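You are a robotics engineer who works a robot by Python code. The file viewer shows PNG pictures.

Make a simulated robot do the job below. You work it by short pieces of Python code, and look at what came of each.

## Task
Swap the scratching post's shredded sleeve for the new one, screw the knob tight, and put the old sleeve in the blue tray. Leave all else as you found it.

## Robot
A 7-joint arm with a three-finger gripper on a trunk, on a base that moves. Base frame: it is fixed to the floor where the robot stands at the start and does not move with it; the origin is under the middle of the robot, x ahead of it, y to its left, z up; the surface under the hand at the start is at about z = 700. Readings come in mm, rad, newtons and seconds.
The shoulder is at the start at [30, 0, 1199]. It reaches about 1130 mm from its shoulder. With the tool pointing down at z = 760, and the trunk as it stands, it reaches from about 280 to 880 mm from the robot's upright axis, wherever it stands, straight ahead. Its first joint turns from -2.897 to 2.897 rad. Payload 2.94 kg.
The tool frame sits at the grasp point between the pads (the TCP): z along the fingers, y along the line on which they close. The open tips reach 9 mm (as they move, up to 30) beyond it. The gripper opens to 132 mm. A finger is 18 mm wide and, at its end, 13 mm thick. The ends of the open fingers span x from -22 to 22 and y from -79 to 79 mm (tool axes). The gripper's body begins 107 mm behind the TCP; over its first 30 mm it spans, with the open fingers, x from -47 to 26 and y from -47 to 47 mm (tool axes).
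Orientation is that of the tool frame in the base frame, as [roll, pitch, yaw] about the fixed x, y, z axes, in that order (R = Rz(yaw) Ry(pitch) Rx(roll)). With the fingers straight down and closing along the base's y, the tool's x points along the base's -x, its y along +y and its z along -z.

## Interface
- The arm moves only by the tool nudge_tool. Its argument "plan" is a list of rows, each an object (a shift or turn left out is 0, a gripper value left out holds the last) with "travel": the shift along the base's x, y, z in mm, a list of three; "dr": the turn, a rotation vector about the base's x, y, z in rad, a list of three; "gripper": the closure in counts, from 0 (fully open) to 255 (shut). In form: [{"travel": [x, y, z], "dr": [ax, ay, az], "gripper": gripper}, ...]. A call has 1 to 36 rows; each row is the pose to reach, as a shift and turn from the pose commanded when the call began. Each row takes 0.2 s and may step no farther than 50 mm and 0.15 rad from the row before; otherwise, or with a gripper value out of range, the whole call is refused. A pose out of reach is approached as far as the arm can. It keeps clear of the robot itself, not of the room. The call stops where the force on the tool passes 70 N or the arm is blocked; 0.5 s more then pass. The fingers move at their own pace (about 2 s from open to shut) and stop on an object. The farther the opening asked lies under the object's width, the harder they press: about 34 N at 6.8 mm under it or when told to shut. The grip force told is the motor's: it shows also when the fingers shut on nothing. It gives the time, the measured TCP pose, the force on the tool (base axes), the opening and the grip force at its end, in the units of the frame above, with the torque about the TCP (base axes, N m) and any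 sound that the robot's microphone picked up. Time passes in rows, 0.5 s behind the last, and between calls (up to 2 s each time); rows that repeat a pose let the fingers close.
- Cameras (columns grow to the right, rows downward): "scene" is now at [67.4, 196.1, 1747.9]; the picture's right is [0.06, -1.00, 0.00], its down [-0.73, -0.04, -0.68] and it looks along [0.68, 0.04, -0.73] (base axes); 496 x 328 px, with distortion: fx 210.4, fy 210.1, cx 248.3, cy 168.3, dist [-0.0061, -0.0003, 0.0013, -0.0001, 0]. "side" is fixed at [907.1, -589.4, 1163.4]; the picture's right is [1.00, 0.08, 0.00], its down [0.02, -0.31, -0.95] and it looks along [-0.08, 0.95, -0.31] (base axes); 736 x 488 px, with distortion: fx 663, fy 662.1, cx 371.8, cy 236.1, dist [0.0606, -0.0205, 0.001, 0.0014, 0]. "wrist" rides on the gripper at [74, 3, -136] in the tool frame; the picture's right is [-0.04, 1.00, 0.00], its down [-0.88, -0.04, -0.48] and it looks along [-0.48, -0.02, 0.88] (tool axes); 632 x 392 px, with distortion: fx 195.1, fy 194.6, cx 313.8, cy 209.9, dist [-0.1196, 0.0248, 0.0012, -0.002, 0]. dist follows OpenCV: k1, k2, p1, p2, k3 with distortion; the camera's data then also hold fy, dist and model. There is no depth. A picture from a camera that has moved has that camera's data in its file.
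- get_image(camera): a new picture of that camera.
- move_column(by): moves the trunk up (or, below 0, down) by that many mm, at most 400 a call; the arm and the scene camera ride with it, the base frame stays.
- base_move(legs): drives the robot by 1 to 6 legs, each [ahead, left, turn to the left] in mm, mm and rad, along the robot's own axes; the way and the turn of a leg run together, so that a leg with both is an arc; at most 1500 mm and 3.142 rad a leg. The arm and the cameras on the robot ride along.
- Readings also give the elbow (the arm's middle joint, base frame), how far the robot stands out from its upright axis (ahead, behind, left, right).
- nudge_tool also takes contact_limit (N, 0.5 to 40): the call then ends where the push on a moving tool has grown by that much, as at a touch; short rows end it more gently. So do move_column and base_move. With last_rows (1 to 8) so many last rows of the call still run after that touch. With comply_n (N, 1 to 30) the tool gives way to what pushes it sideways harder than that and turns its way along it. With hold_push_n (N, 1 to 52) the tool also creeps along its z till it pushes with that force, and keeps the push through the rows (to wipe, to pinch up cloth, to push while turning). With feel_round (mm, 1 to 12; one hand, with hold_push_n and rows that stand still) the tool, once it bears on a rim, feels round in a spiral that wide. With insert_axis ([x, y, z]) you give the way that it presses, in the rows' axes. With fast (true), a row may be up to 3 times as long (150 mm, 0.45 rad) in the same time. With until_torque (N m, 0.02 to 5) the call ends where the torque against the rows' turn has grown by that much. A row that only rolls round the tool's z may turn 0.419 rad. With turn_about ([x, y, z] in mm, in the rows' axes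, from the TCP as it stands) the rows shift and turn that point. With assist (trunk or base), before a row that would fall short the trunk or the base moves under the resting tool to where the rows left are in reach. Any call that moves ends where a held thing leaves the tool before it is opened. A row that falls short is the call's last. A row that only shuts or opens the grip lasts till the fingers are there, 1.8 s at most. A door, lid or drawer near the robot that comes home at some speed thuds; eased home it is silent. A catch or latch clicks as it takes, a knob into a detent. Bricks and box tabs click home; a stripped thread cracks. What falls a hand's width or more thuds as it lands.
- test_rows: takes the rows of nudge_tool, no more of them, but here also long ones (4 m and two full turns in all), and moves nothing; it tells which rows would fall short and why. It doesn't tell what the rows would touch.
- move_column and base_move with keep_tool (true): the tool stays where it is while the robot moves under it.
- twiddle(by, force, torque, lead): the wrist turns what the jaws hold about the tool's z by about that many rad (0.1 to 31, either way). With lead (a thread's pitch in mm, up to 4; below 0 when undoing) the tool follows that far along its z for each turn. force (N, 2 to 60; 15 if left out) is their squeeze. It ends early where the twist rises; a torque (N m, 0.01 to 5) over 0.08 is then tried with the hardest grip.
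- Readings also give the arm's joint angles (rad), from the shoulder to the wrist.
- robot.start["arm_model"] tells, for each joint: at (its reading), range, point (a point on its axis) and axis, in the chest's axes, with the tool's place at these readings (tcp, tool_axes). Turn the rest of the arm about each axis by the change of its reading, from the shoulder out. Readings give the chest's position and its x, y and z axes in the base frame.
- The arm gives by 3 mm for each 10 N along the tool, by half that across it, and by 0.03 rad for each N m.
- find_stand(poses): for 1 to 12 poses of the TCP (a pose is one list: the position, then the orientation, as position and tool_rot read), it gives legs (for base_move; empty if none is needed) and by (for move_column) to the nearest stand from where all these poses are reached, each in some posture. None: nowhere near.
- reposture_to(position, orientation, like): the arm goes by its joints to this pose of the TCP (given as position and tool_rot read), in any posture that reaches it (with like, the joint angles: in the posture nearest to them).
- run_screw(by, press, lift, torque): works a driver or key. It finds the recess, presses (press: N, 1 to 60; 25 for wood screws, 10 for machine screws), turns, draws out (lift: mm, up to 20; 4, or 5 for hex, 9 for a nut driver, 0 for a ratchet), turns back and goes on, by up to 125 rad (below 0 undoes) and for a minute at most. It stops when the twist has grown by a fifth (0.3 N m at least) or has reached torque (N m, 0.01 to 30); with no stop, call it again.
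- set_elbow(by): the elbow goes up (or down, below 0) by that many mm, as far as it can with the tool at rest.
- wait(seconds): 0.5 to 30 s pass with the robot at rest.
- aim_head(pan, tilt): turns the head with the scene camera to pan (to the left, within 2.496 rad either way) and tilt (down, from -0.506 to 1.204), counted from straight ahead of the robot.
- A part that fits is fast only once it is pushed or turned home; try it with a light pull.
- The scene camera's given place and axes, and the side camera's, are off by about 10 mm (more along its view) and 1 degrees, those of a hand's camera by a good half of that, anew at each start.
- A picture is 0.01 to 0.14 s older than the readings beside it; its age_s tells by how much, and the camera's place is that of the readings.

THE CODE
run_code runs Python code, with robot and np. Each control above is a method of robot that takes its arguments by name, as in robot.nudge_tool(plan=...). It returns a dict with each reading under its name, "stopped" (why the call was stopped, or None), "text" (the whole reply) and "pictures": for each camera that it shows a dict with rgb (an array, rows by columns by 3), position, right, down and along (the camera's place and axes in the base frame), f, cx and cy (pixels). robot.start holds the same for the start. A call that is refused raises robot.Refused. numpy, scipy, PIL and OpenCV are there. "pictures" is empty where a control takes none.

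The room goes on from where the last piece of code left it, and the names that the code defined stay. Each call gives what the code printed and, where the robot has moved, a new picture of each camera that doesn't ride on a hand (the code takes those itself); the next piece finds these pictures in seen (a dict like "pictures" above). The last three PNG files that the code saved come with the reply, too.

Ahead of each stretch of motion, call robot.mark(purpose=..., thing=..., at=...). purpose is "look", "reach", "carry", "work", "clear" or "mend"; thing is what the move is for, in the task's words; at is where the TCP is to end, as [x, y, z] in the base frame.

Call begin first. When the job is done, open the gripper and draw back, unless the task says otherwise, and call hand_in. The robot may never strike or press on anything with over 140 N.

Request:
begin()

```text
The code runs in /workdir/runs/start0.
time: 0.0
position: [534.3, -90.8, 1023.7]
tool_rot: [-3.141, -0.003, 3.141]
ft_force: [0.2, -0.2, 0.0]
wrist_torque: [-0.02, 0.02, 0.01]
opening: 131.7
grasp_force: 0.1
joint angles: [0.182, 0.155, 0.478, 1.777, 0.0, 0.73, -0.182]
elbow: [226.9, -34.1, 1574.6]
trunk travel left (down, up): [-262.0, 278.0]
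robot x, y, heading: [0.7, 2.1, 0.004]
stands out: [593.0, 270.0, 277.0, 270.0]
chest position: [5.8, 0.9, 1197.4]
chest axes: [[1.0, 0.0, -0.0042], [0.0, 1.0, -0.0003], [0.0042, 0.0003, 1.0]]
head pan, tilt: [0.061, 0.815]
at 0 s; pictures: scene, side
```

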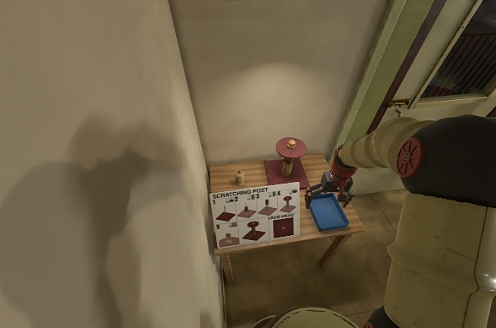

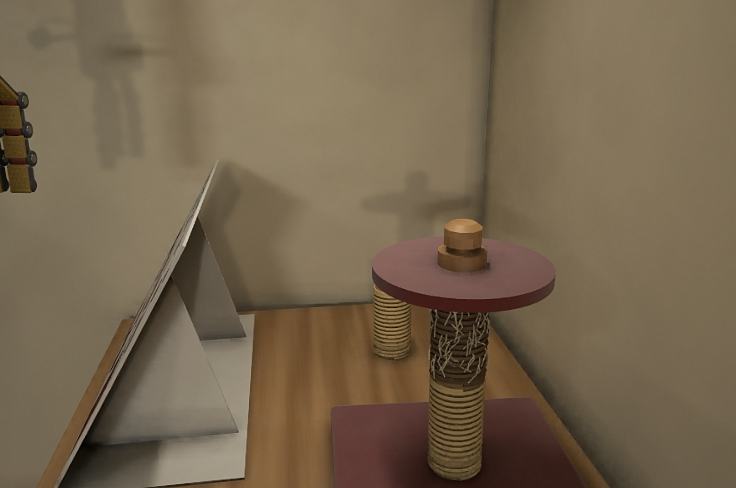

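```python
from PIL import Image
import cv2, json
print(robot.start.keys())
print(robot.start['text'])
print(robot.start['arm_model'])
def save(p,name,crop=None,s=2):
    im=Image.fromarray(np.asarray(p['rgb']).astype(np.uint8))
    if crop: im=im.crop(crop)
    im=im.resize((int(im.width*s),int(im.height*s)),Image.LANCZOS); im.save(name)
sc=robot.get_image(camera='scene')['pictures']['scene']
w=robot.get_image(camera='wrist')['pictures']['wrist']
sd=robot.get_image(camera='side')['pictures']['side']
print({k:v for k,v in w.items() if k!='rgb'})
save(sc,'a.png',(195,120,375,270),6)
save(w,'b.png',None,2)
save(sd,'c.png',(330,200,600,488),4)
```

```text
dict_keys(['stopped', 'text', 'time', 'position', 'tool_rot', 'ft_force', 'wrist_torque', 'opening', 'grasp_force', 'joint angles', 'elbow', 'trunk travel left (down, up)', 'robot x, y, heading', 'stands out', 'chest position', 'chest axes', 'head pan, tilt', 'pictures', 'arm_model'])
time: 0.0
position: [534.3, -90.8, 1023.7]
tool_rot: [-3.141, -0.003, 3.141]
ft_force: [0.2, -0.2, 0.0]
wrist_torque: [-0.02, 0.02, 0.01]
opening: 131.7
grasp_force: 0.1
joint angles: [0.182, 0.155, 0.478, 1.777, 0.0, 0.73, -0.182]
elbow: [226.9, -34.1, 1574.6]
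trunk travel left (down, up): [-262.0, 278.0]
robot x, y, heading: [0.7, 2.1, 0.004]
stands out: [593.0, 270.0, 277.0, 270.0]
chest position: [5.8, 0.9, 1197.4]
chest axes: [[1.0, 0.0, -0.0042], [0.0, 1.0, -0.0003], [0.0042, 0.0003, 1.0]]
head pan, tilt: [0.061, 0.815]
{'at': [0.18117, 0.15516, 0.47874, 1.77587, 0.00087, 0.72867, -0.18169], 'range': [[-2.86234, 2.86234], [-1.46608, 2.05949], [-0.45379, 1.65806], [0.03491, 2.56563], [-2.86234, 2.86234], [-2.00713, 2.00713], [-3.00197, 3.00197]], 'point': [[25.7, -0.3, -176.8], [25.0, -0.4, 1.2], [58.1, -6.6, 222.2], [220.6, -36.6, 378.4], [338.2, -58.0, 308.4], [523.5, -91.8, 100.3], [524.0, -91.8, 30.3]], 'axis': [[0.0042, 0.0003, -1.0], [0.1802, 0.9836, 0.001], [0.1802, 0.9836, 0.001], [0.1802, 0.9836, 0.001], [0.6603, -0.1202, -0.7413], [0.1807, 0.9835, 0.0016], [0.0072, 0.0003, -1.0]], 'slides': [False, False, False, False, False, False, False], 'tcp': [525.5, -91.7, -167.7], 'tool_axes': [[-1.0, 0.0, -0.0072], [0.0, 1.0, 0.0003], [0.0072, 0.0003, -1.0]]}
{'position': array([ 460.3,  -87.9, 1159.6]), 'right': array([ 4.410e-02,  9.991e-01, -9.000e-04]), 'down': array([ 0.8793, -0.0385,  0.4747]), 'along': array([ 0.4743, -0.0217, -0.8801]), 'f': 195.1, 'cx': 313.8, 'cy': 209.9, 'fy': 194.6, 'dist': array([-0.1196,  0.0248,  0.0012, -0.002 ,  0.    ]), 'model': 'radial', 'age_s': 0.029}
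at 0 s; pictures: a.png, b.png, c.png
```

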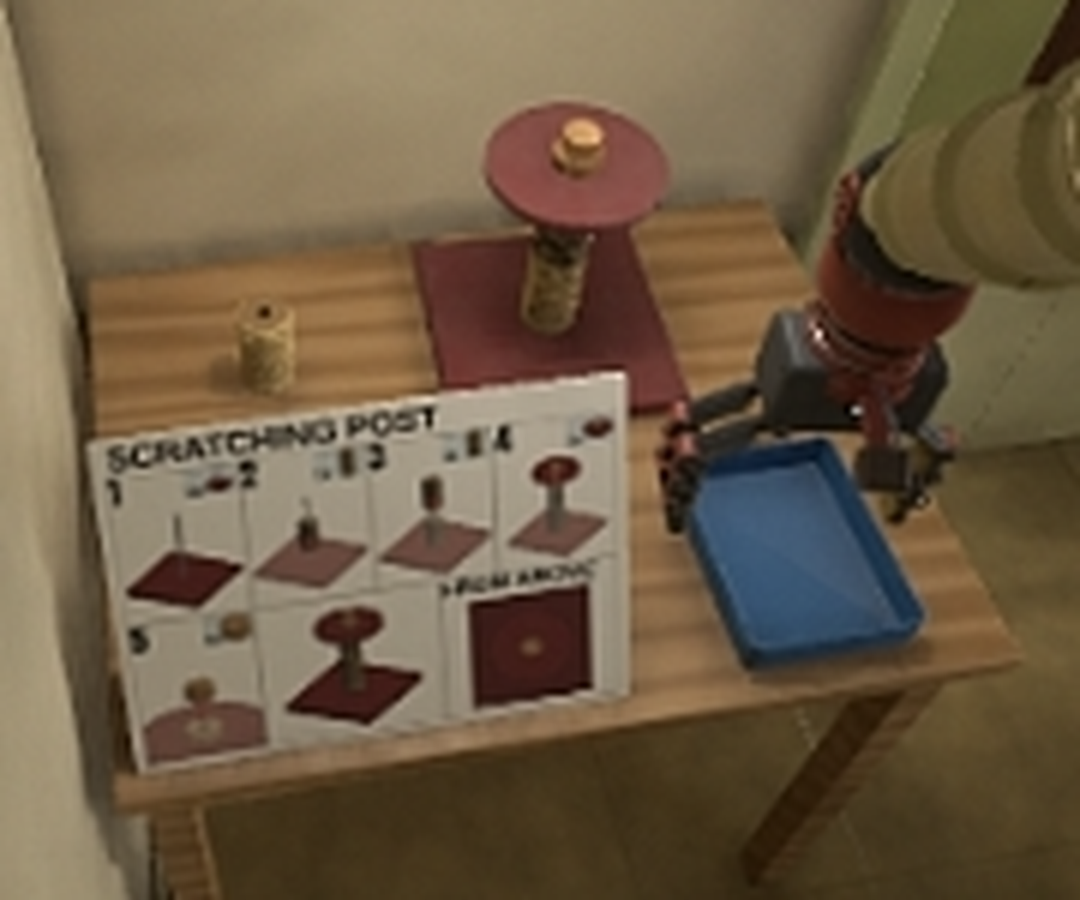

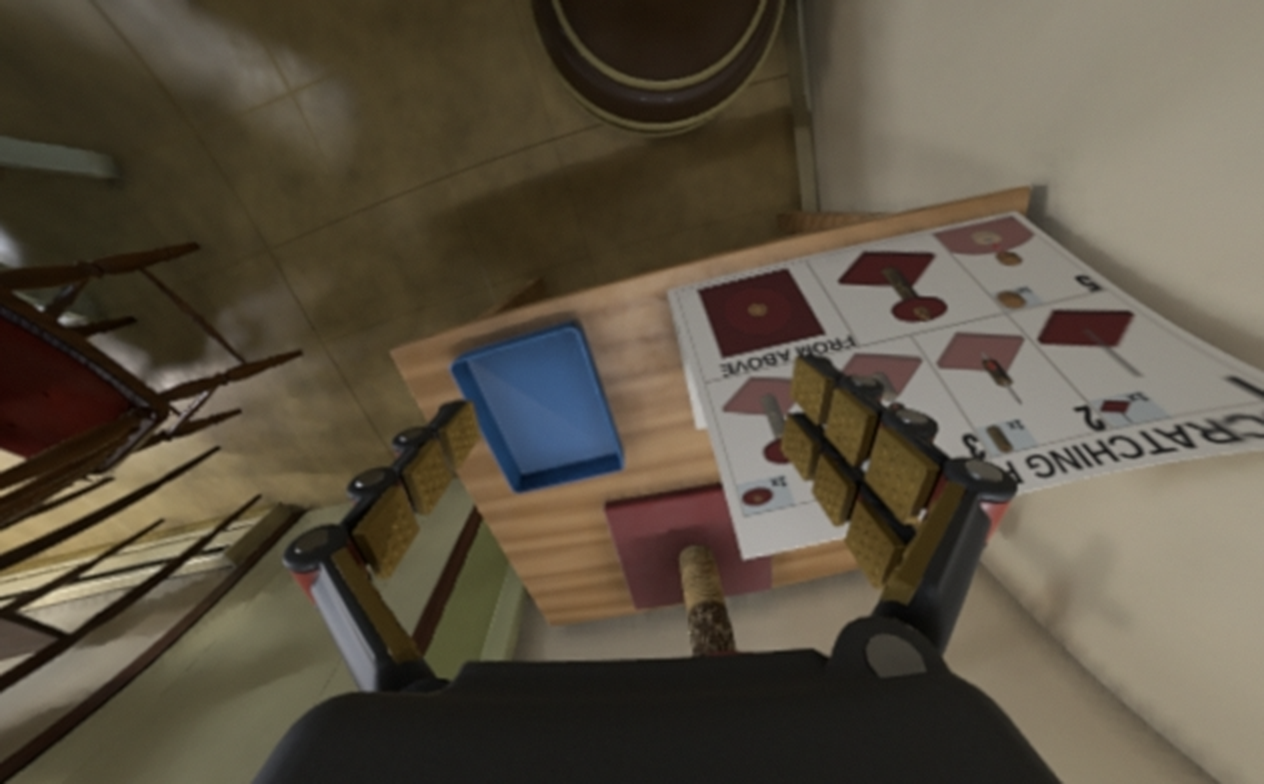

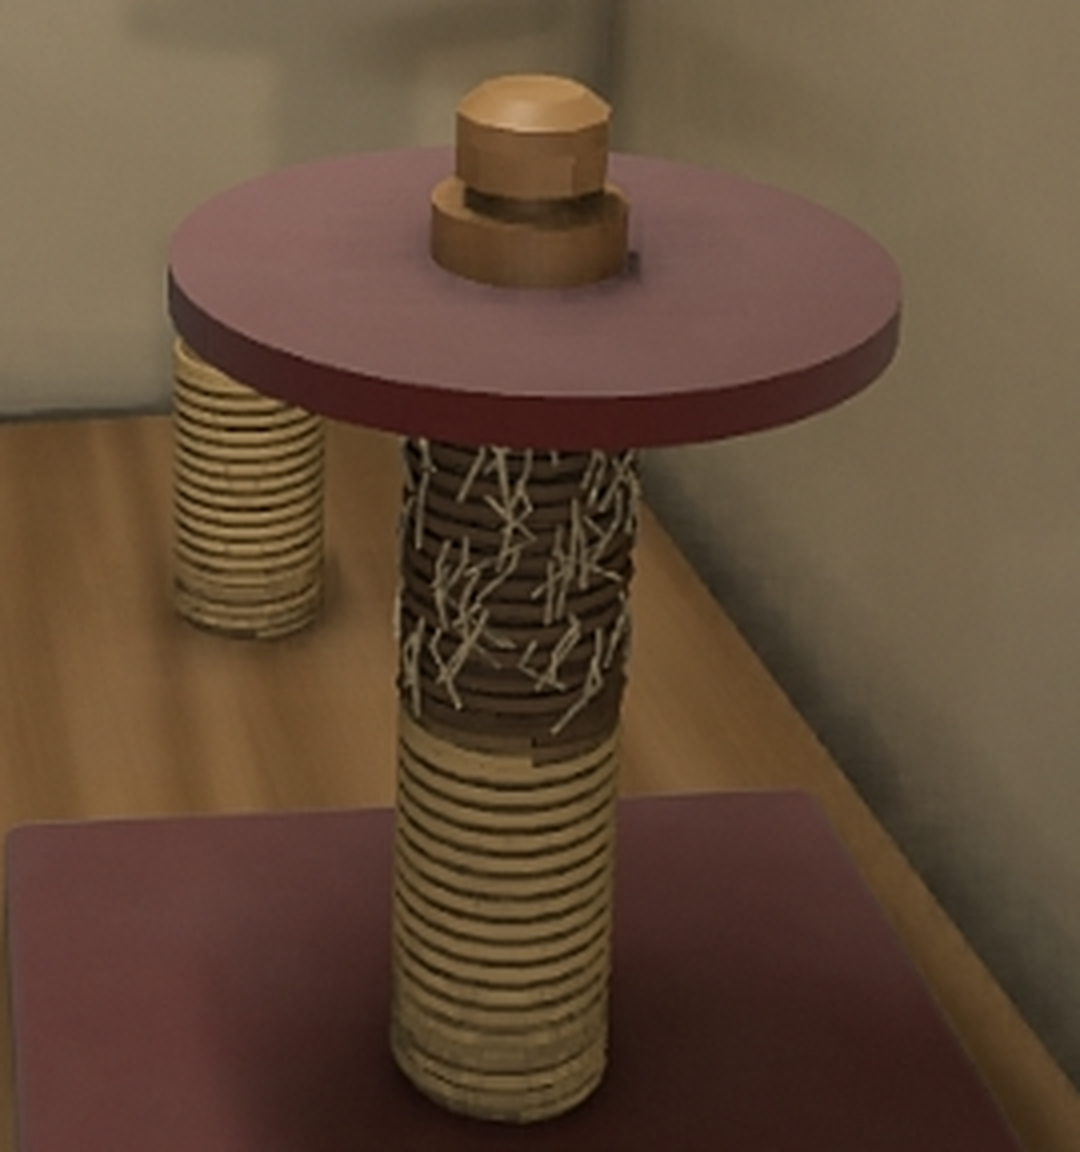

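```python
def K(p): return np.array([[p['f'],0,p['cx']],[0,p.get('fy',p['f']),p['cy']],[0,0,1.]])
def Rm(p):
    R=np.array([p['right'],p['down'],p['along']],float)
    u,s,vt=np.linalg.svd(R); return u@vt
def ray(p,u,v):
    x=cv2.undistortPointsIter(np.array([[[u,v]]],float),K(p),np.array(p['dist'],float),None,None,(3,100,1e-9))[0,0]
    d=Rm(p).T@np.array([x[0],x[1],1.]); return np.array(p['position'],float),d/np.linalg.norm(d)
def onz(p,u,v,z):
    o,d=ray(p,u,v); return o+d*(z-o[2])/d[2]
def proj(p,X):
    X=np.atleast_2d(np.array(X,float)); c=(X-np.array(p['position']))@Rm(p).T
    return cv2.projectPoints(c,np.zeros(3),np.zeros(3),K(p),np.array(p['dist'],float))[0][:,0,:]
def tri(*obs):
    A=np.zeros((3,3));b=np.zeros(3)
    rs=[ray(*o) for o in obs]
    for o,d in rs:
        M=np.eye(3)-np.outer(d,d);A+=M;b+=M@o
    X=np.linalg.solve(A,b)
    return X.round(1),[round(float(np.linalg.norm(np.cross(X-o,d))),1) for o,d in rs]
np.set_printoptions(suppress=True,precision=3)
S=lambda x,y:(sc,195+x/6-.5,120+y/6-.5)
D=lambda x,y:(sd,330+x/4-.5,200+y/4-.5)
W=lambda x,y:(w,x/2-.5,y/2-.5)
print('knob top',tri(S(583,130),D(533,92)))
print('plat',tri(S(577,160),D(535,268)))
print('new sleeve bot',tri(S(268,378),D(248,612)))
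print('base corner far-left',tri(S(413,243),D(812,792)))
print('base corner near-right',tri(S(690,402),W(607,503)))
print('base corner far-right',tri(S(632,228),W(637,609)))
print('base corner far-left',tri(S(413,243),W(772,588)))
print('card top right',tri(S(626,372),W(744,558)))
print('card top left',tri(S(88,441),(sd,218,160)))
print('card bot right',tri(S(630,695),W(671,292)))
print('table near right',tri(S(1020,657),W(391,351)))
print('table far right',tri(S(765,200),W(551,625)))
print('table near left',tri(S(115,808),W(1030,187)))
for n,a,b in [('tray',(750,665),(580,323)),('tray',(922,625),(453,362)),('tray',(828,440),(516,491))]:
    print(n,tri(S(*a),W(*b)))
for n,a in [('far left',(90,282)),('far right',(765,200)),('near right',(1020,657)),('near left',(115,808)),('sleeve',(268,378))]:
    print(n,onz(*S(*a),700))
im=Image.fromarray(w['rgb']).crop((320,90,632,290)).rotate(180).resize((1248,800),Image.LANCZOS);im.save('a.png')
save(sd,'b.png',(420,205,510,285),12)
save(sd,'c.png',None,2)
```

```text
knob top (array([ 956.2,   11.6, 1000.1]), [19.3, 19.3])
plat (array([959.9,   9.4, 958.7]), [21.4, 21.4])
new sleeve bot (array([880.6, 296.2, 713.4]), [21.8, 21.8])
base corner far-left (array([1061.3,  150.2,  739. ]), [23.3, 23.3])
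base corner near-right (array([ 928.7, -149.6,  642. ]), [24.0, 24.0])
base corner far-right (array([1227.3, -112.9,  633.1]), [16.0, 16.0])
base corner far-left (array([1131.9,  161.2,  674.9]), [20.0, 20.0])
card top right (array([728.4,  -6.4, 941.7]), [14.3, 14.3])
card top left (array([604.8, 398.6, 973.7]), [18.5, 18.5])
card bot right (array([542. , -38.4, 755.7]), [14.2, 14.2])
table near right (array([ 553.9, -305.4,  846.9]), [6.5, 6.5])
table far right (array([1421.8, -345.1,  528.6]), [5.4, 5.4])
table near left (array([438.6, 381.7, 702.8]), [17.0, 17.0])
tray (array([ 554.7, -127.2,  803. ]), [11.8, 11.8])
tray (array([ 541.2, -209.5,  916.7]), [0.2, 0.2])
tray (array([1176.4, -455. ,  274. ]), [17.9, 17.9])
far left [1046.708  523.295  700.   ]
far right [1234.587 -274.119  700.   ]
near right [ 637.996 -395.239  700.   ]
near left [455.845 391.058 700.   ]
sleeve [917.734 306.773 700.   ]
at 0 s; pictures: a.png, b.png, c.png
```

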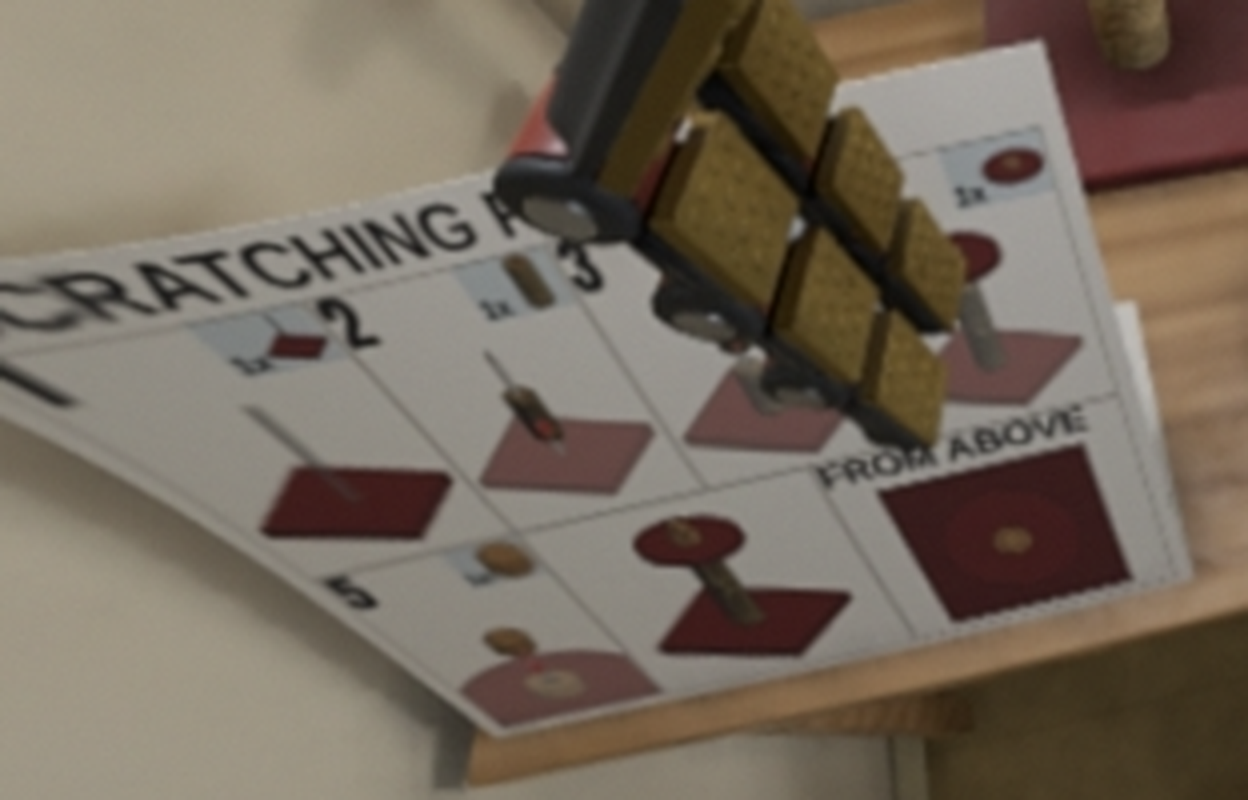

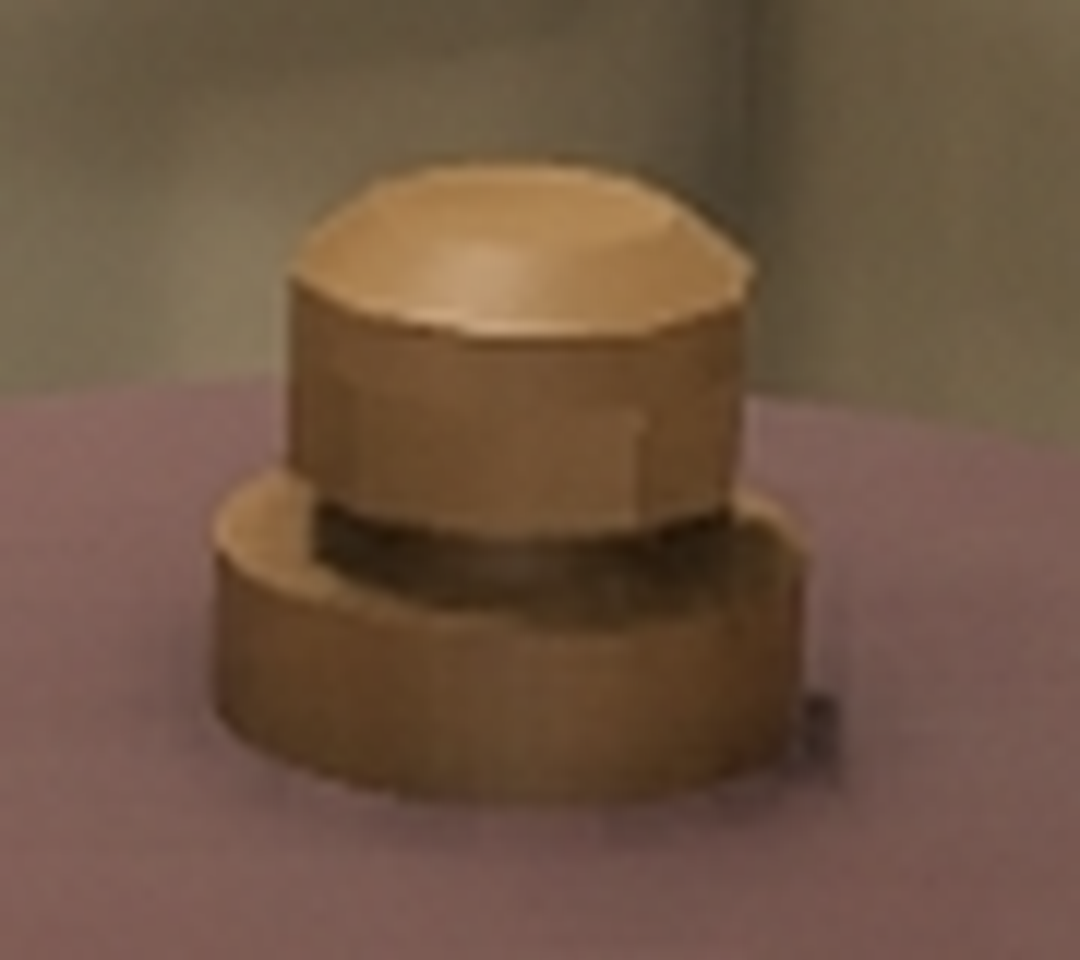

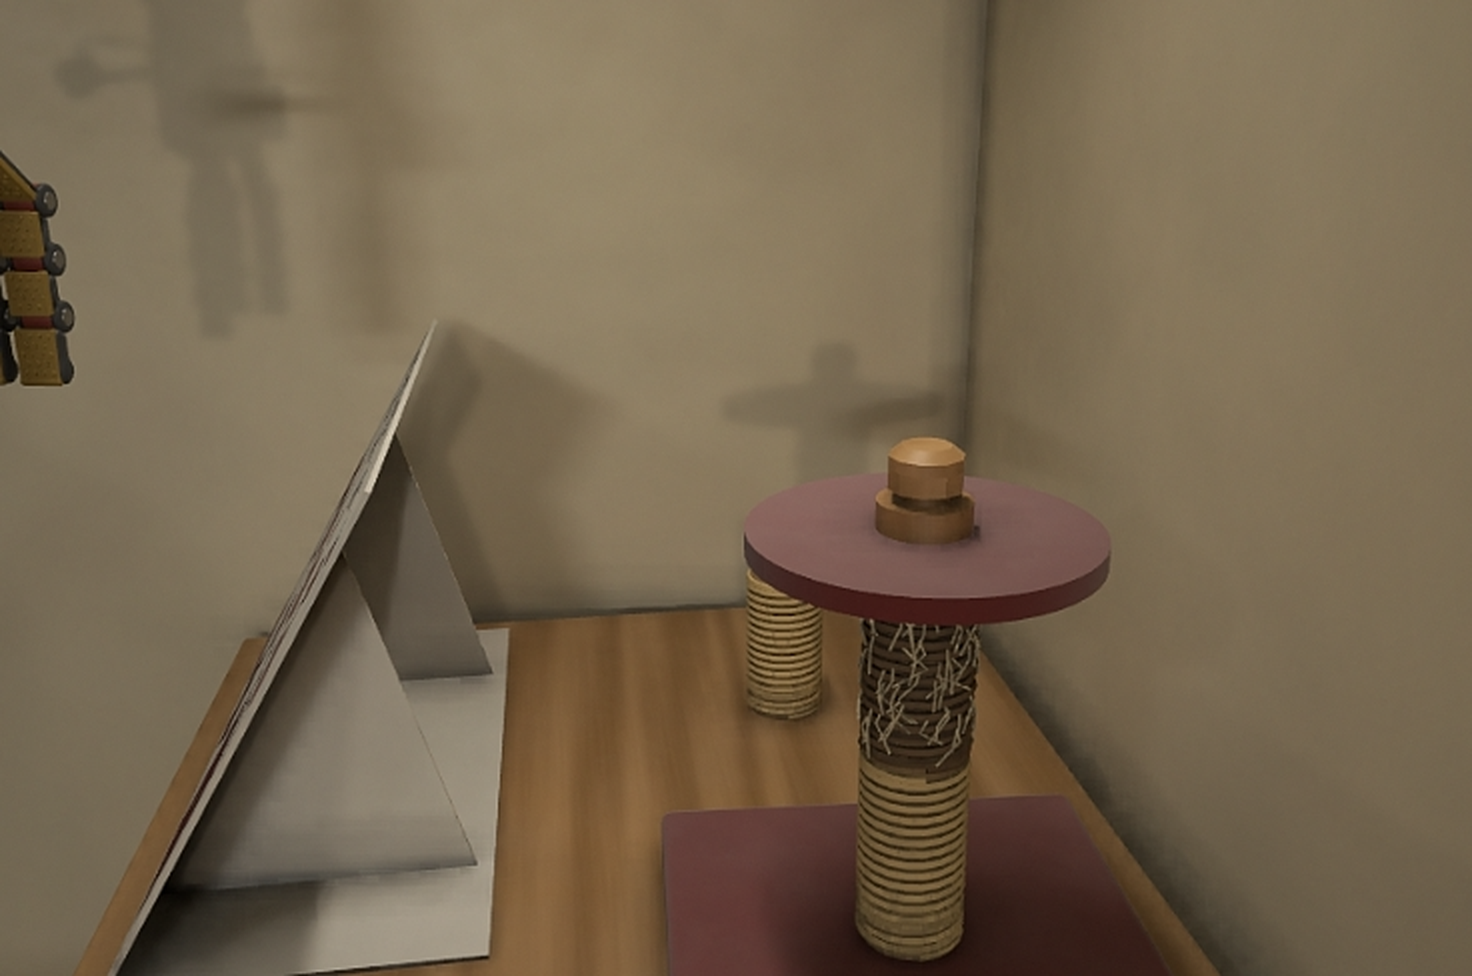

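```python
from PIL import ImageDraw
def avg(cam,n=6):
    ps=[robot.get_image(camera=cam)['pictures'][cam] for _ in range(n)]
    p=dict(ps[-1]); p['rgb']=np.mean([q['rgb'].astype(float) for q in ps],0); return p
def zoom(p,name,crop,s,marks=(),gain=1.0,step=10,curves=()):
    a=np.clip(np.asarray(p['rgb'],float)*gain,0,255).astype(np.uint8)
    im=Image.fromarray(a).crop(crop); im=im.resize((im.width*s,im.height*s),Image.BICUBIC)
    d=ImageDraw.Draw(im)
    f=lambda u,v:((u-crop[0]+.5)*s,(v-crop[1]+.5)*s)
    for u in range((crop[0]//step+1)*step,crop[2],step):
        x=f(u,0)[0]; d.line([(x,0),(x,8)],fill='yellow'); d.text((x+2,8),str(u),fill='yellow')
    for v in range((crop[1]//step+1)*step,crop[3],step):
        y=f(0,v)[1]; d.line([(0,y),(8,y)],fill='yellow'); d.text((10,y-5),str(v),fill='yellow')
    for m in marks:
        x,y=f(*m); d.line([(x-5,y),(x+5,y)],fill='cyan'); d.line([(x,y-5),(x,y+5)],fill='cyan')
    for c in curves:
        for m in c:
            x,y=f(*m); d.ellipse([x-1,y-1,x+1,y+1],fill='lime')
    im.save(name)
sc0=avg('scene');w0=avg('wrist');sd0=avg('side')
print({k:v for k,v in sc0.items() if k!='rgb'});print({k:v for k,v in sd0.items() if k!='rgb'})
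print(robot.get_image(camera='side')['text'])
zoom(sc0,'a.png',(200,130,370,260),8,gain=1.3)
zoom(w0,'b.png',(185,130,405,335),6,gain=1.4)
zoom(w0,'c.png',(400,80,632,260),5,gain=1.4)
```

```text
{'position': array([  67.4,  196.1, 1747.9]), 'right': array([ 0.061, -0.998,  0.   ]), 'down': array([-0.729, -0.045, -0.683]), 'along': array([ 0.682,  0.042, -0.73 ]), 'f': 210.4, 'cx': 248.3, 'cy': 168.3, 'fy': 210.1, 'dist': array([-0.006, -0.   ,  0.001, -0.   ,  0.   ]), 'model': 'radial', 'age_s': 0.056}
{'position': array([ 907.1, -589.4, 1163.4]), 'right': array([0.997, 0.081, 0.   ]), 'down': array([ 0.025, -0.306, -0.952]), 'along': array([-0.077,  0.949, -0.307]), 'f': 663.0, 'cx': 371.8, 'cy': 236.1, 'fy': 662.1, 'dist': array([ 0.061, -0.021,  0.001,  0.001,  0.   ]), 'model': 'radial', 'age_s': 0.039}
taken
at 0 s; pictures: a.png, b.png, c.png
```

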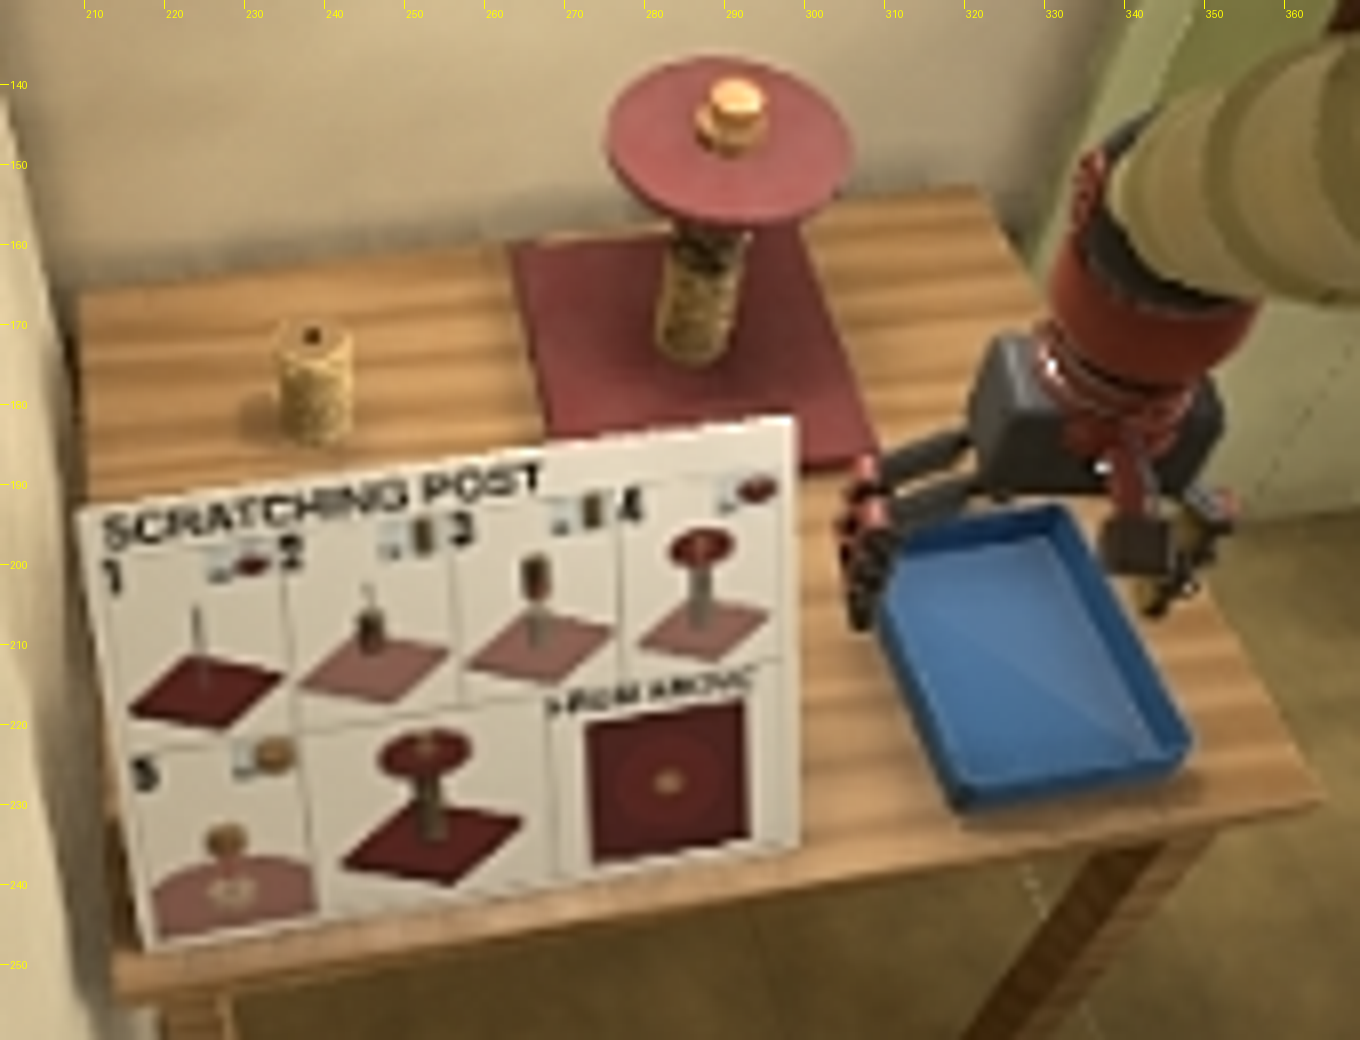

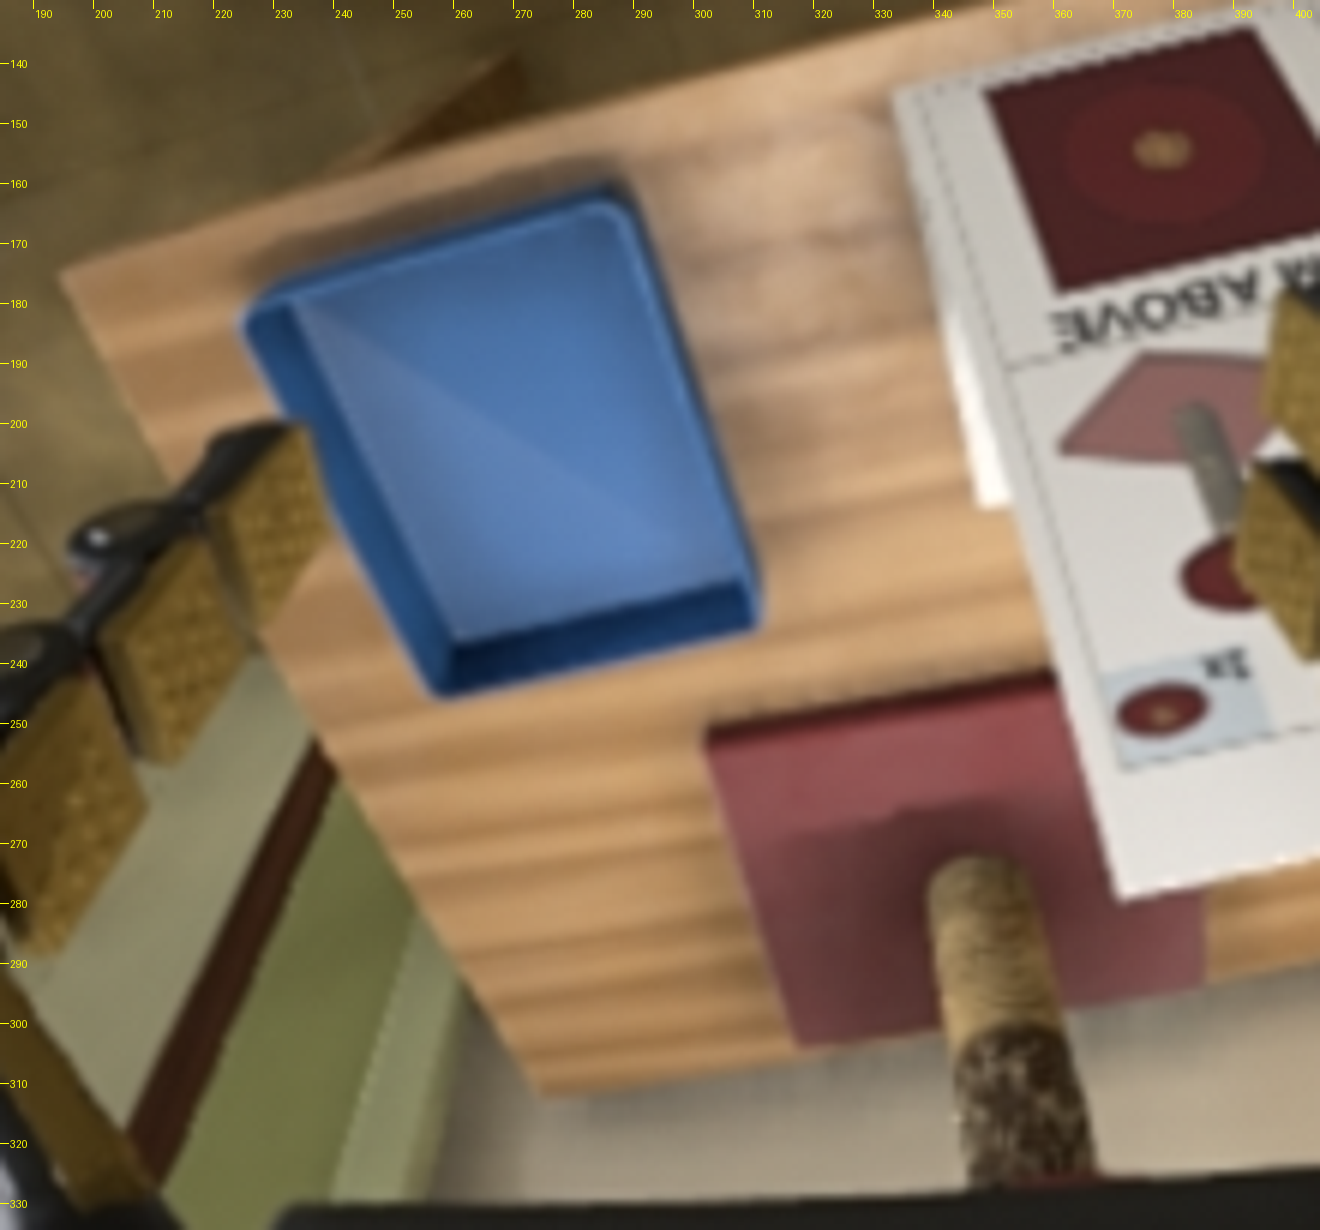

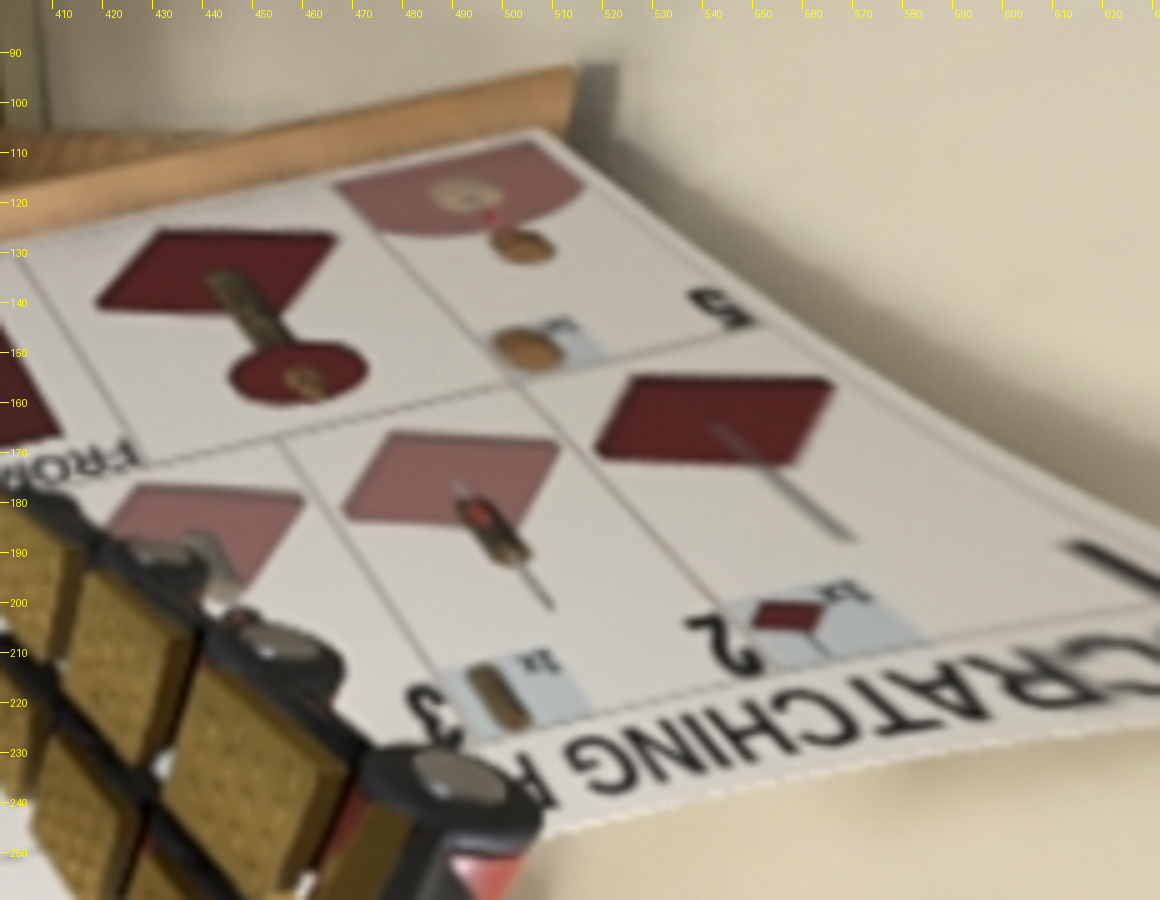

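```python
from scipy.optimize import least_squares
from scipy.spatial.transform import Rotation as Ro
def corr(p,e):
    # e: rotation (camera axes, rad) and shift (camera axes, mm)
    R=Rm(p); q=dict(p); R2=Ro.from_rotvec(e[:3]).as_matrix().T@R
    q['right'],q['down'],q['along']=R2; q['position']=np.array(p['position'])+R.T@np.array(e[3:6]); return q
Z=lambda crop,s:(lambda x,y:(crop[0]+x/s-.5,crop[1]+y/s-.5))
zs=Z((200,130),8);zw=Z((185,130),6);zw2=Z((400,80),5);zd=Z((0,0),2);zd4=Z((330,200),4);zd12=Z((420,205),12)
obs=[('s','tFL',zs(79,296)),('s','tFR',zs(978,185)),('s','tNR',zs(1323,797)),('s','tNL',zs(113,997)),
('w','tNR',zw(60,272)),('w','tFR',zw(541,1099)),('w','tNL',zw2(576,64)),('d','tNL',zd(247,639)),
('s','bFL',zs(511,245)),('w','bFL',zw(1207,986)),('d','bFL',zd4(815,790)),('d','bNL',zd4(8,828)),('w','bNR',zw(705,748)),('w','bFR',zw(797,1049)),('s','bNR',zs(882,458)),
('s','cTR',zs(794,417)),('w','cTR',zw(1119,902)),('d','cTR',zd(368,490)),('s','cTL',zs(77,510)),('d','cTL',zd(435,320)),
('s','cBR',zs(799,846)),('w','cBR',zw(893,92)),('s','cBL',zs(146,951)),('w','cBL',zw2(538,126)),
('s','cC',zs(668,782)),('w','cC',zw(1163,150)),('w','cF',zw(980,507)),('d','cF',zd(489,954)),
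('s','knob',zs(737,92)),('d','knob',zd12(522,207)),('s','plat',zs(729,137)),('d','plat',zd4(535,262)),
('s','nb',zs(317,420)),('d','nb',zd4(248,607)),('s','pb',zs(692,341)),('d','pb',zd4(499,1056)),('w','pb',zw(980,893)),('s','nt',zs(313,336)),
('s','yNR',zs(1197,757)),('w','yNR',zw(235,310)),('s','yFR',zs(1062,502)),('w','yFR',zw(435,702)),('s','yNL',zs(955,797)),('w','yNL',zw(620,195)),('w','yFL',zw(768,625)),
]
names=['tx','ty','tyaw','ta','tb','tz','px','py','byaw','bh','bz','kz','plz','nx','ny','nh','yz']
x0=dict(tx=840,ty=60,tyaw=.22,ta=300,tb=400,tz=700,px=970,py=10,byaw=.22,bh=130,bz=715,kz=1000,plz=955,nx=900,ny=300,nh=100,yz=740)
free={'cTR':[720,0,960],'cTL':[600,400,960],'cBR':[560,-40,705],'cBL':[470,370,705],'cC':[600,50,770],'cF':[750,0,703],'yNR':[650,-330,740],'yFR':[850,-290,740],'yNL':[610,-170,740],'yFL':[810,-120,740]}
def pts(v,F):
    P=dict(F)
    def rect(pre,cx,cy,yaw,a,b,z):
        c,s=np.cos(yaw),np.sin(yaw)
        for n,i,j in [('FL',1,1),('FR',1,-1),('NL',-1,1),('NR',-1,-1)]:
            P[pre+n]=np.array([cx+c*a*i-s*b*j,cy+s*a*i+c*b*j,z])
    rect('t',v['tx'],v['ty'],v['tyaw'],v['ta'],v['tb'],v['tz']); rect('b',v['px'],v['py'],v['byaw'],v['bh'],v['bh'],v['bz'])
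    P['knob']=[v['px'],v['py'],v['kz']];P['plat']=[v['px'],v['py'],v['plz']];P['pb']=[v['px'],v['py'],v['bz']]
    P['nb']=[v['nx'],v['ny'],v['tz']];P['nt']=[v['nx'],v['ny'],v['tz']+v['nh']]
    return P
def unpack(x):
    v=dict(zip(names,x[18:18+len(names)])); F={k:x[18+len(names)+3*i:21+len(names)+3*i] for i,k in enumerate(free)}
    return {'s':corr(sc0,x[:6]),'d':corr(sd0,x[6:12]),'w':corr(w0,x[12:18])},v,F
sig=np.array([.0175]*3+[10,10,20]+[.0175]*3+[10,10,20]+[.01]*3+[5,5,8])
def res(x):
    C,v,F=unpack(x);P=pts(v,F)
    r=[(proj(C[c],P[n])[0]-uv)/(.5 if c=='s' else .8) for c,n,uv in obs]
    r.append(x[:18]/sig); r.append([(v['tz']-700)/8,(F['cTR'][2]-F['cTL'][2]),(F['cBR'][2]-F['cBL'][2]),(F['cBR'][2]-v['tz']-4)/3,(F['cF'][2]-v['tz']-3)/2]+[F[k][2]-v['yz'] for k in ['yNR','yFR','yNL','yFL']]+[(v['yz']-v['tz']-35)/15])
    return np.concatenate(r)
X0=np.concatenate([np.zeros(18),[x0[n] for n in names],np.ravel(list(free.values()))])
sol=least_squares(res,X0,x_scale='jac');C,v,F=unpack(sol.x)
sdv=np.sqrt(np.diag(np.linalg.inv(sol.jac.T@sol.jac)))
print(sol.cost,sol.x[:18].reshape(3,6));print({k:(round(a,3),round(b,2)) for (k,a),b in zip(v.items(),sdv[18:])})
for k,a in pts(v,F).items(): print(k,np.round(a))
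print([(o[0],o[1],r.round(1).tolist()) for o,r in zip(obs,sol.fun[:2*len(obs)].reshape(-1,2)) if abs(r).max()>1.5])
```

```text
14.183473616773997 [[-0.025  0.001  0.005  5.104  3.263 -2.21 ]
 [ 0.004  0.007  0.005  1.321  1.49  -3.068]
 [-0.004  0.008  0.003  1.594  0.635 -2.004]]
{'tx': (np.float64(796.99), np.float64(6.37)), 'ty': (np.float64(57.974), np.float64(6.35)), 'tyaw': (np.float64(0.216), np.float64(0.01)), 'ta': (np.float64(293.605), np.float64(4.05)), 'tb': (np.float64(397.967), np.float64(5.07)), 'tz': (np.float64(699.393), np.float64(6.11)), 'px': (np.float64(950.805), np.float64(7.01)), 'py': (np.float64(6.116), np.float64(6.32)), 'byaw': (np.float64(0.158), np.float64(0.01)), 'bh': (np.float64(123.991), np.float64(1.76)), 'bz': (np.float64(722.335), np.float64(6.12)), 'kz': (np.float64(987.791), np.float64(4.8)), 'plz': (np.float64(944.972), np.float64(4.85)), 'nx': (np.float64(872.674), np.float64(7.26)), 'ny': (np.float64(297.59), np.float64(7.82)), 'nh': (np.float64(104.45), np.float64(5.27)), 'yz': (np.float64(722.476), np.float64(10.51))}
cTR [688. -10. 965.]
cTL [597. 400. 966.]
cBR [541. -42. 705.]
cBL [450. 368. 705.]
cC [553.  47. 761.]
cF [728.  -1. 702.]
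yNR [ 609. -308.  722.]
yFR [ 812. -262.  722.]
yNL [ 572. -146.  722.]
yFL [ 773. -100.  722.]
tFL [998. 510. 699.]
tFR [1169. -268.  699.]
tNL [425. 384. 699.]
tNR [ 596. -394.  699.]
bFL [1054.  148.  722.]
bFR [1093.  -97.  722.]
bNL [809. 109. 722.]
bNR [ 848. -136.  722.]
knob [951.   6. 988.]
plat [951.   6. 945.]
pb [951.   6. 722.]
nb [873. 298. 699.]
nt [873. 298. 804.]
[('d', 'plat', [-1.6, -0.1]), ('d', 'pb', [0.2, 1.7]), ('w', 'pb', [-0.0, -1.9])]
at 0 s; pictures: none, as the robot has not moved
```

```python
sdc=C['d'];scc=C['s'];EW=sol.x[12:18].copy();ED=sol.x[6:12].copy();ES=sol.x[:6].copy()
def circ(c,r,z,n=72):
    t=np.linspace(0,2*np.pi,n,endpoint=False); return np.c_[c[0]+r*np.cos(t),c[1]+r*np.sin(t),np.full(n,z)]
P=(950.8,6.1)
cs=[proj(sdc,circ(P,r,z)) for r,z in [(10,988),(17.7,982),(17.7,965.5),(23.3,960),(23.3,945),(86.5,945),(86.5,933),(28,826),(28,721)]]
zoom(sd0,'a.png',(360,205,570,488),4,curves=cs,gain=1.3)
zoom(sd0,'b.png',(425,210,500,280),14,curves=cs[:5],gain=1.3)
dn=[np.pi,0,np.pi]
poses=[[951,6,1100]+dn,[951,6,900]+dn,[873,298,780]+dn,[942,-234,735]+dn,[690,-204,780]+dn]
print(robot.find_stand(poses=poses)['text'])
```

```text
legs: [[300.0, 0.0, 0.0]]
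by: 0.0
at 0 s; pictures: scene, side, a.png, b.png
```

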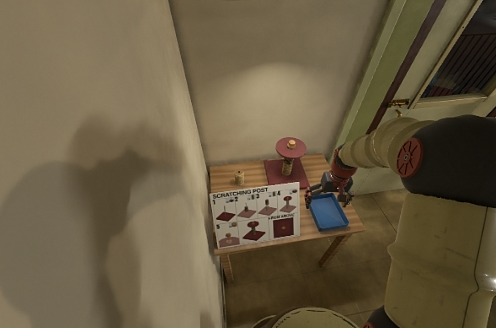

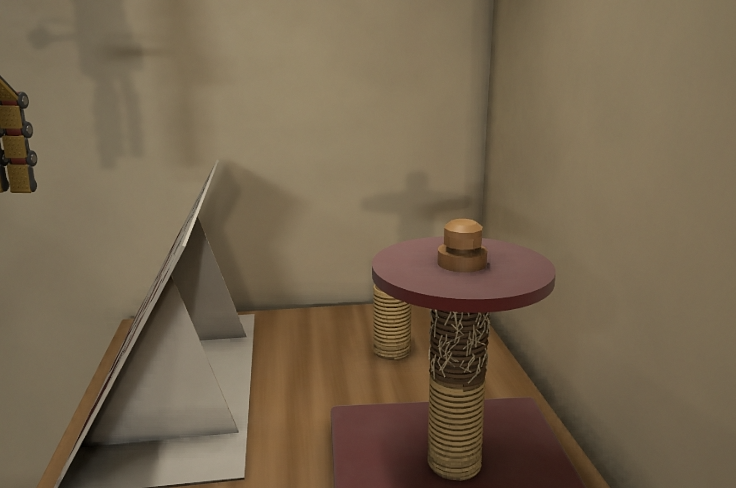

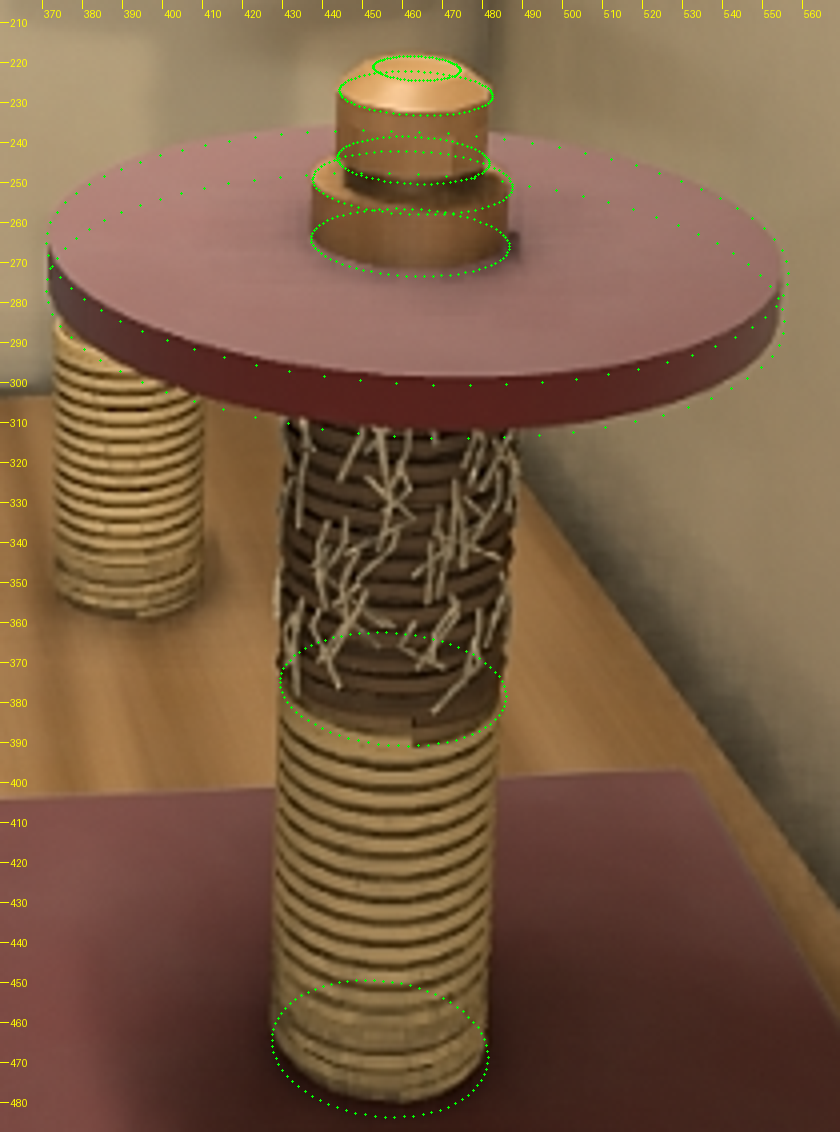

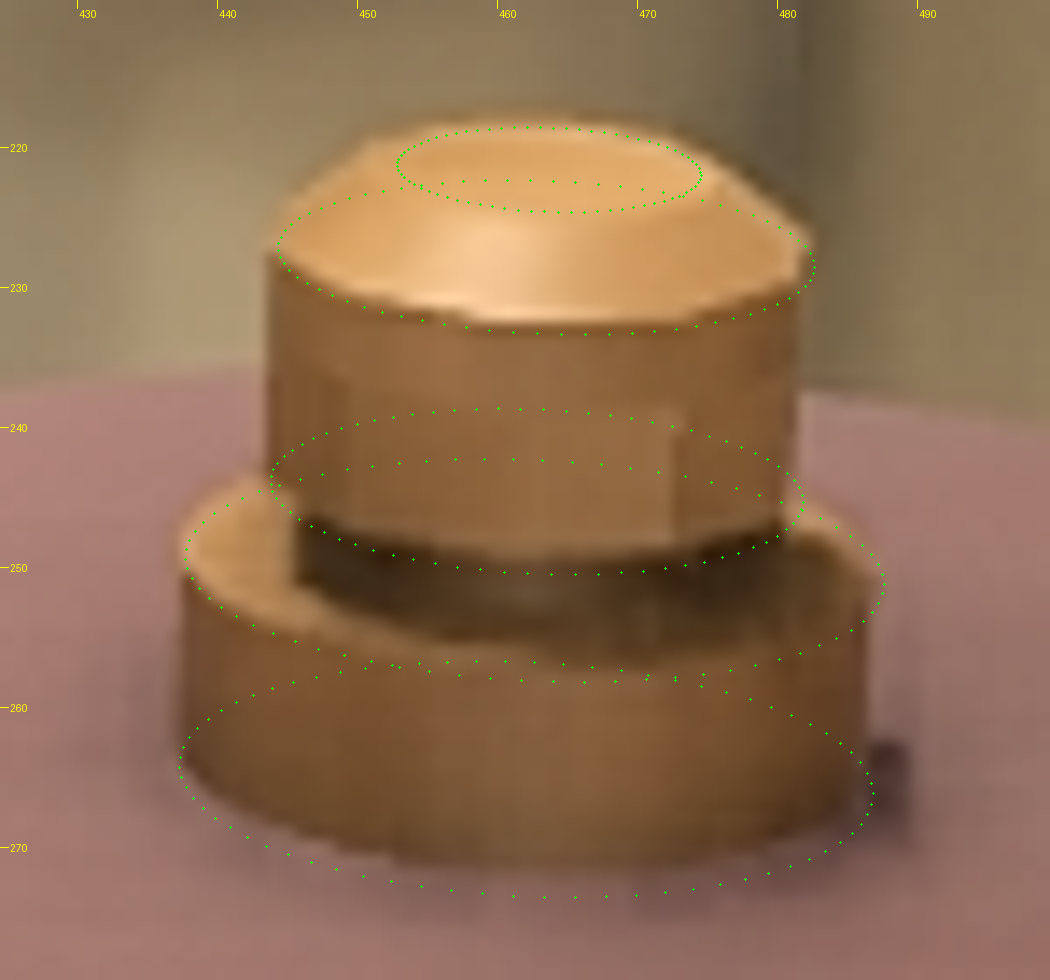

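```python
robot.mark(purpose='reach',thing='knob',at=[744,-90,1024])
r=robot.base_move(legs=[[210,0,0]]);print(r['text'])
r1=r
w1=avg('wrist');sc1=avg('scene');sd1=avg('side')
zoom(w1,'a.png',(0,0,632,392),2,gain=1.3,step=50)
```

```text
time: 2.7
position: [743.8, -91.7, 1023.5]
tool_rot: [-3.141, -0.005, 3.139]
ft_force: [0.3, -0.1, -0.2]
wrist_torque: [0.02, 0.0, -0.01]
opening: 131.7
grasp_force: 0.3
joint angles: [0.18, 0.157, 0.478, 1.773, 0.0, 0.73, -0.18]
elbow: [436.4, -38.7, 1571.5]
trunk travel left (down, up): [-262.0, 278.0]
robot x, y, heading: [210.3, -0.4, 0.001]
stands out: [594.0, 285.0, 277.0, 270.0]
chest position: [213.3, 0.4, 1197.9]
chest axes: [[1.0, -0.0018, -0.0047], [0.0018, 1.0, -0.0003], [0.0047, 0.0003, 1.0]]
head pan, tilt: [0.061, 0.815]
at 3 s; pictures: scene, side, a.png
```

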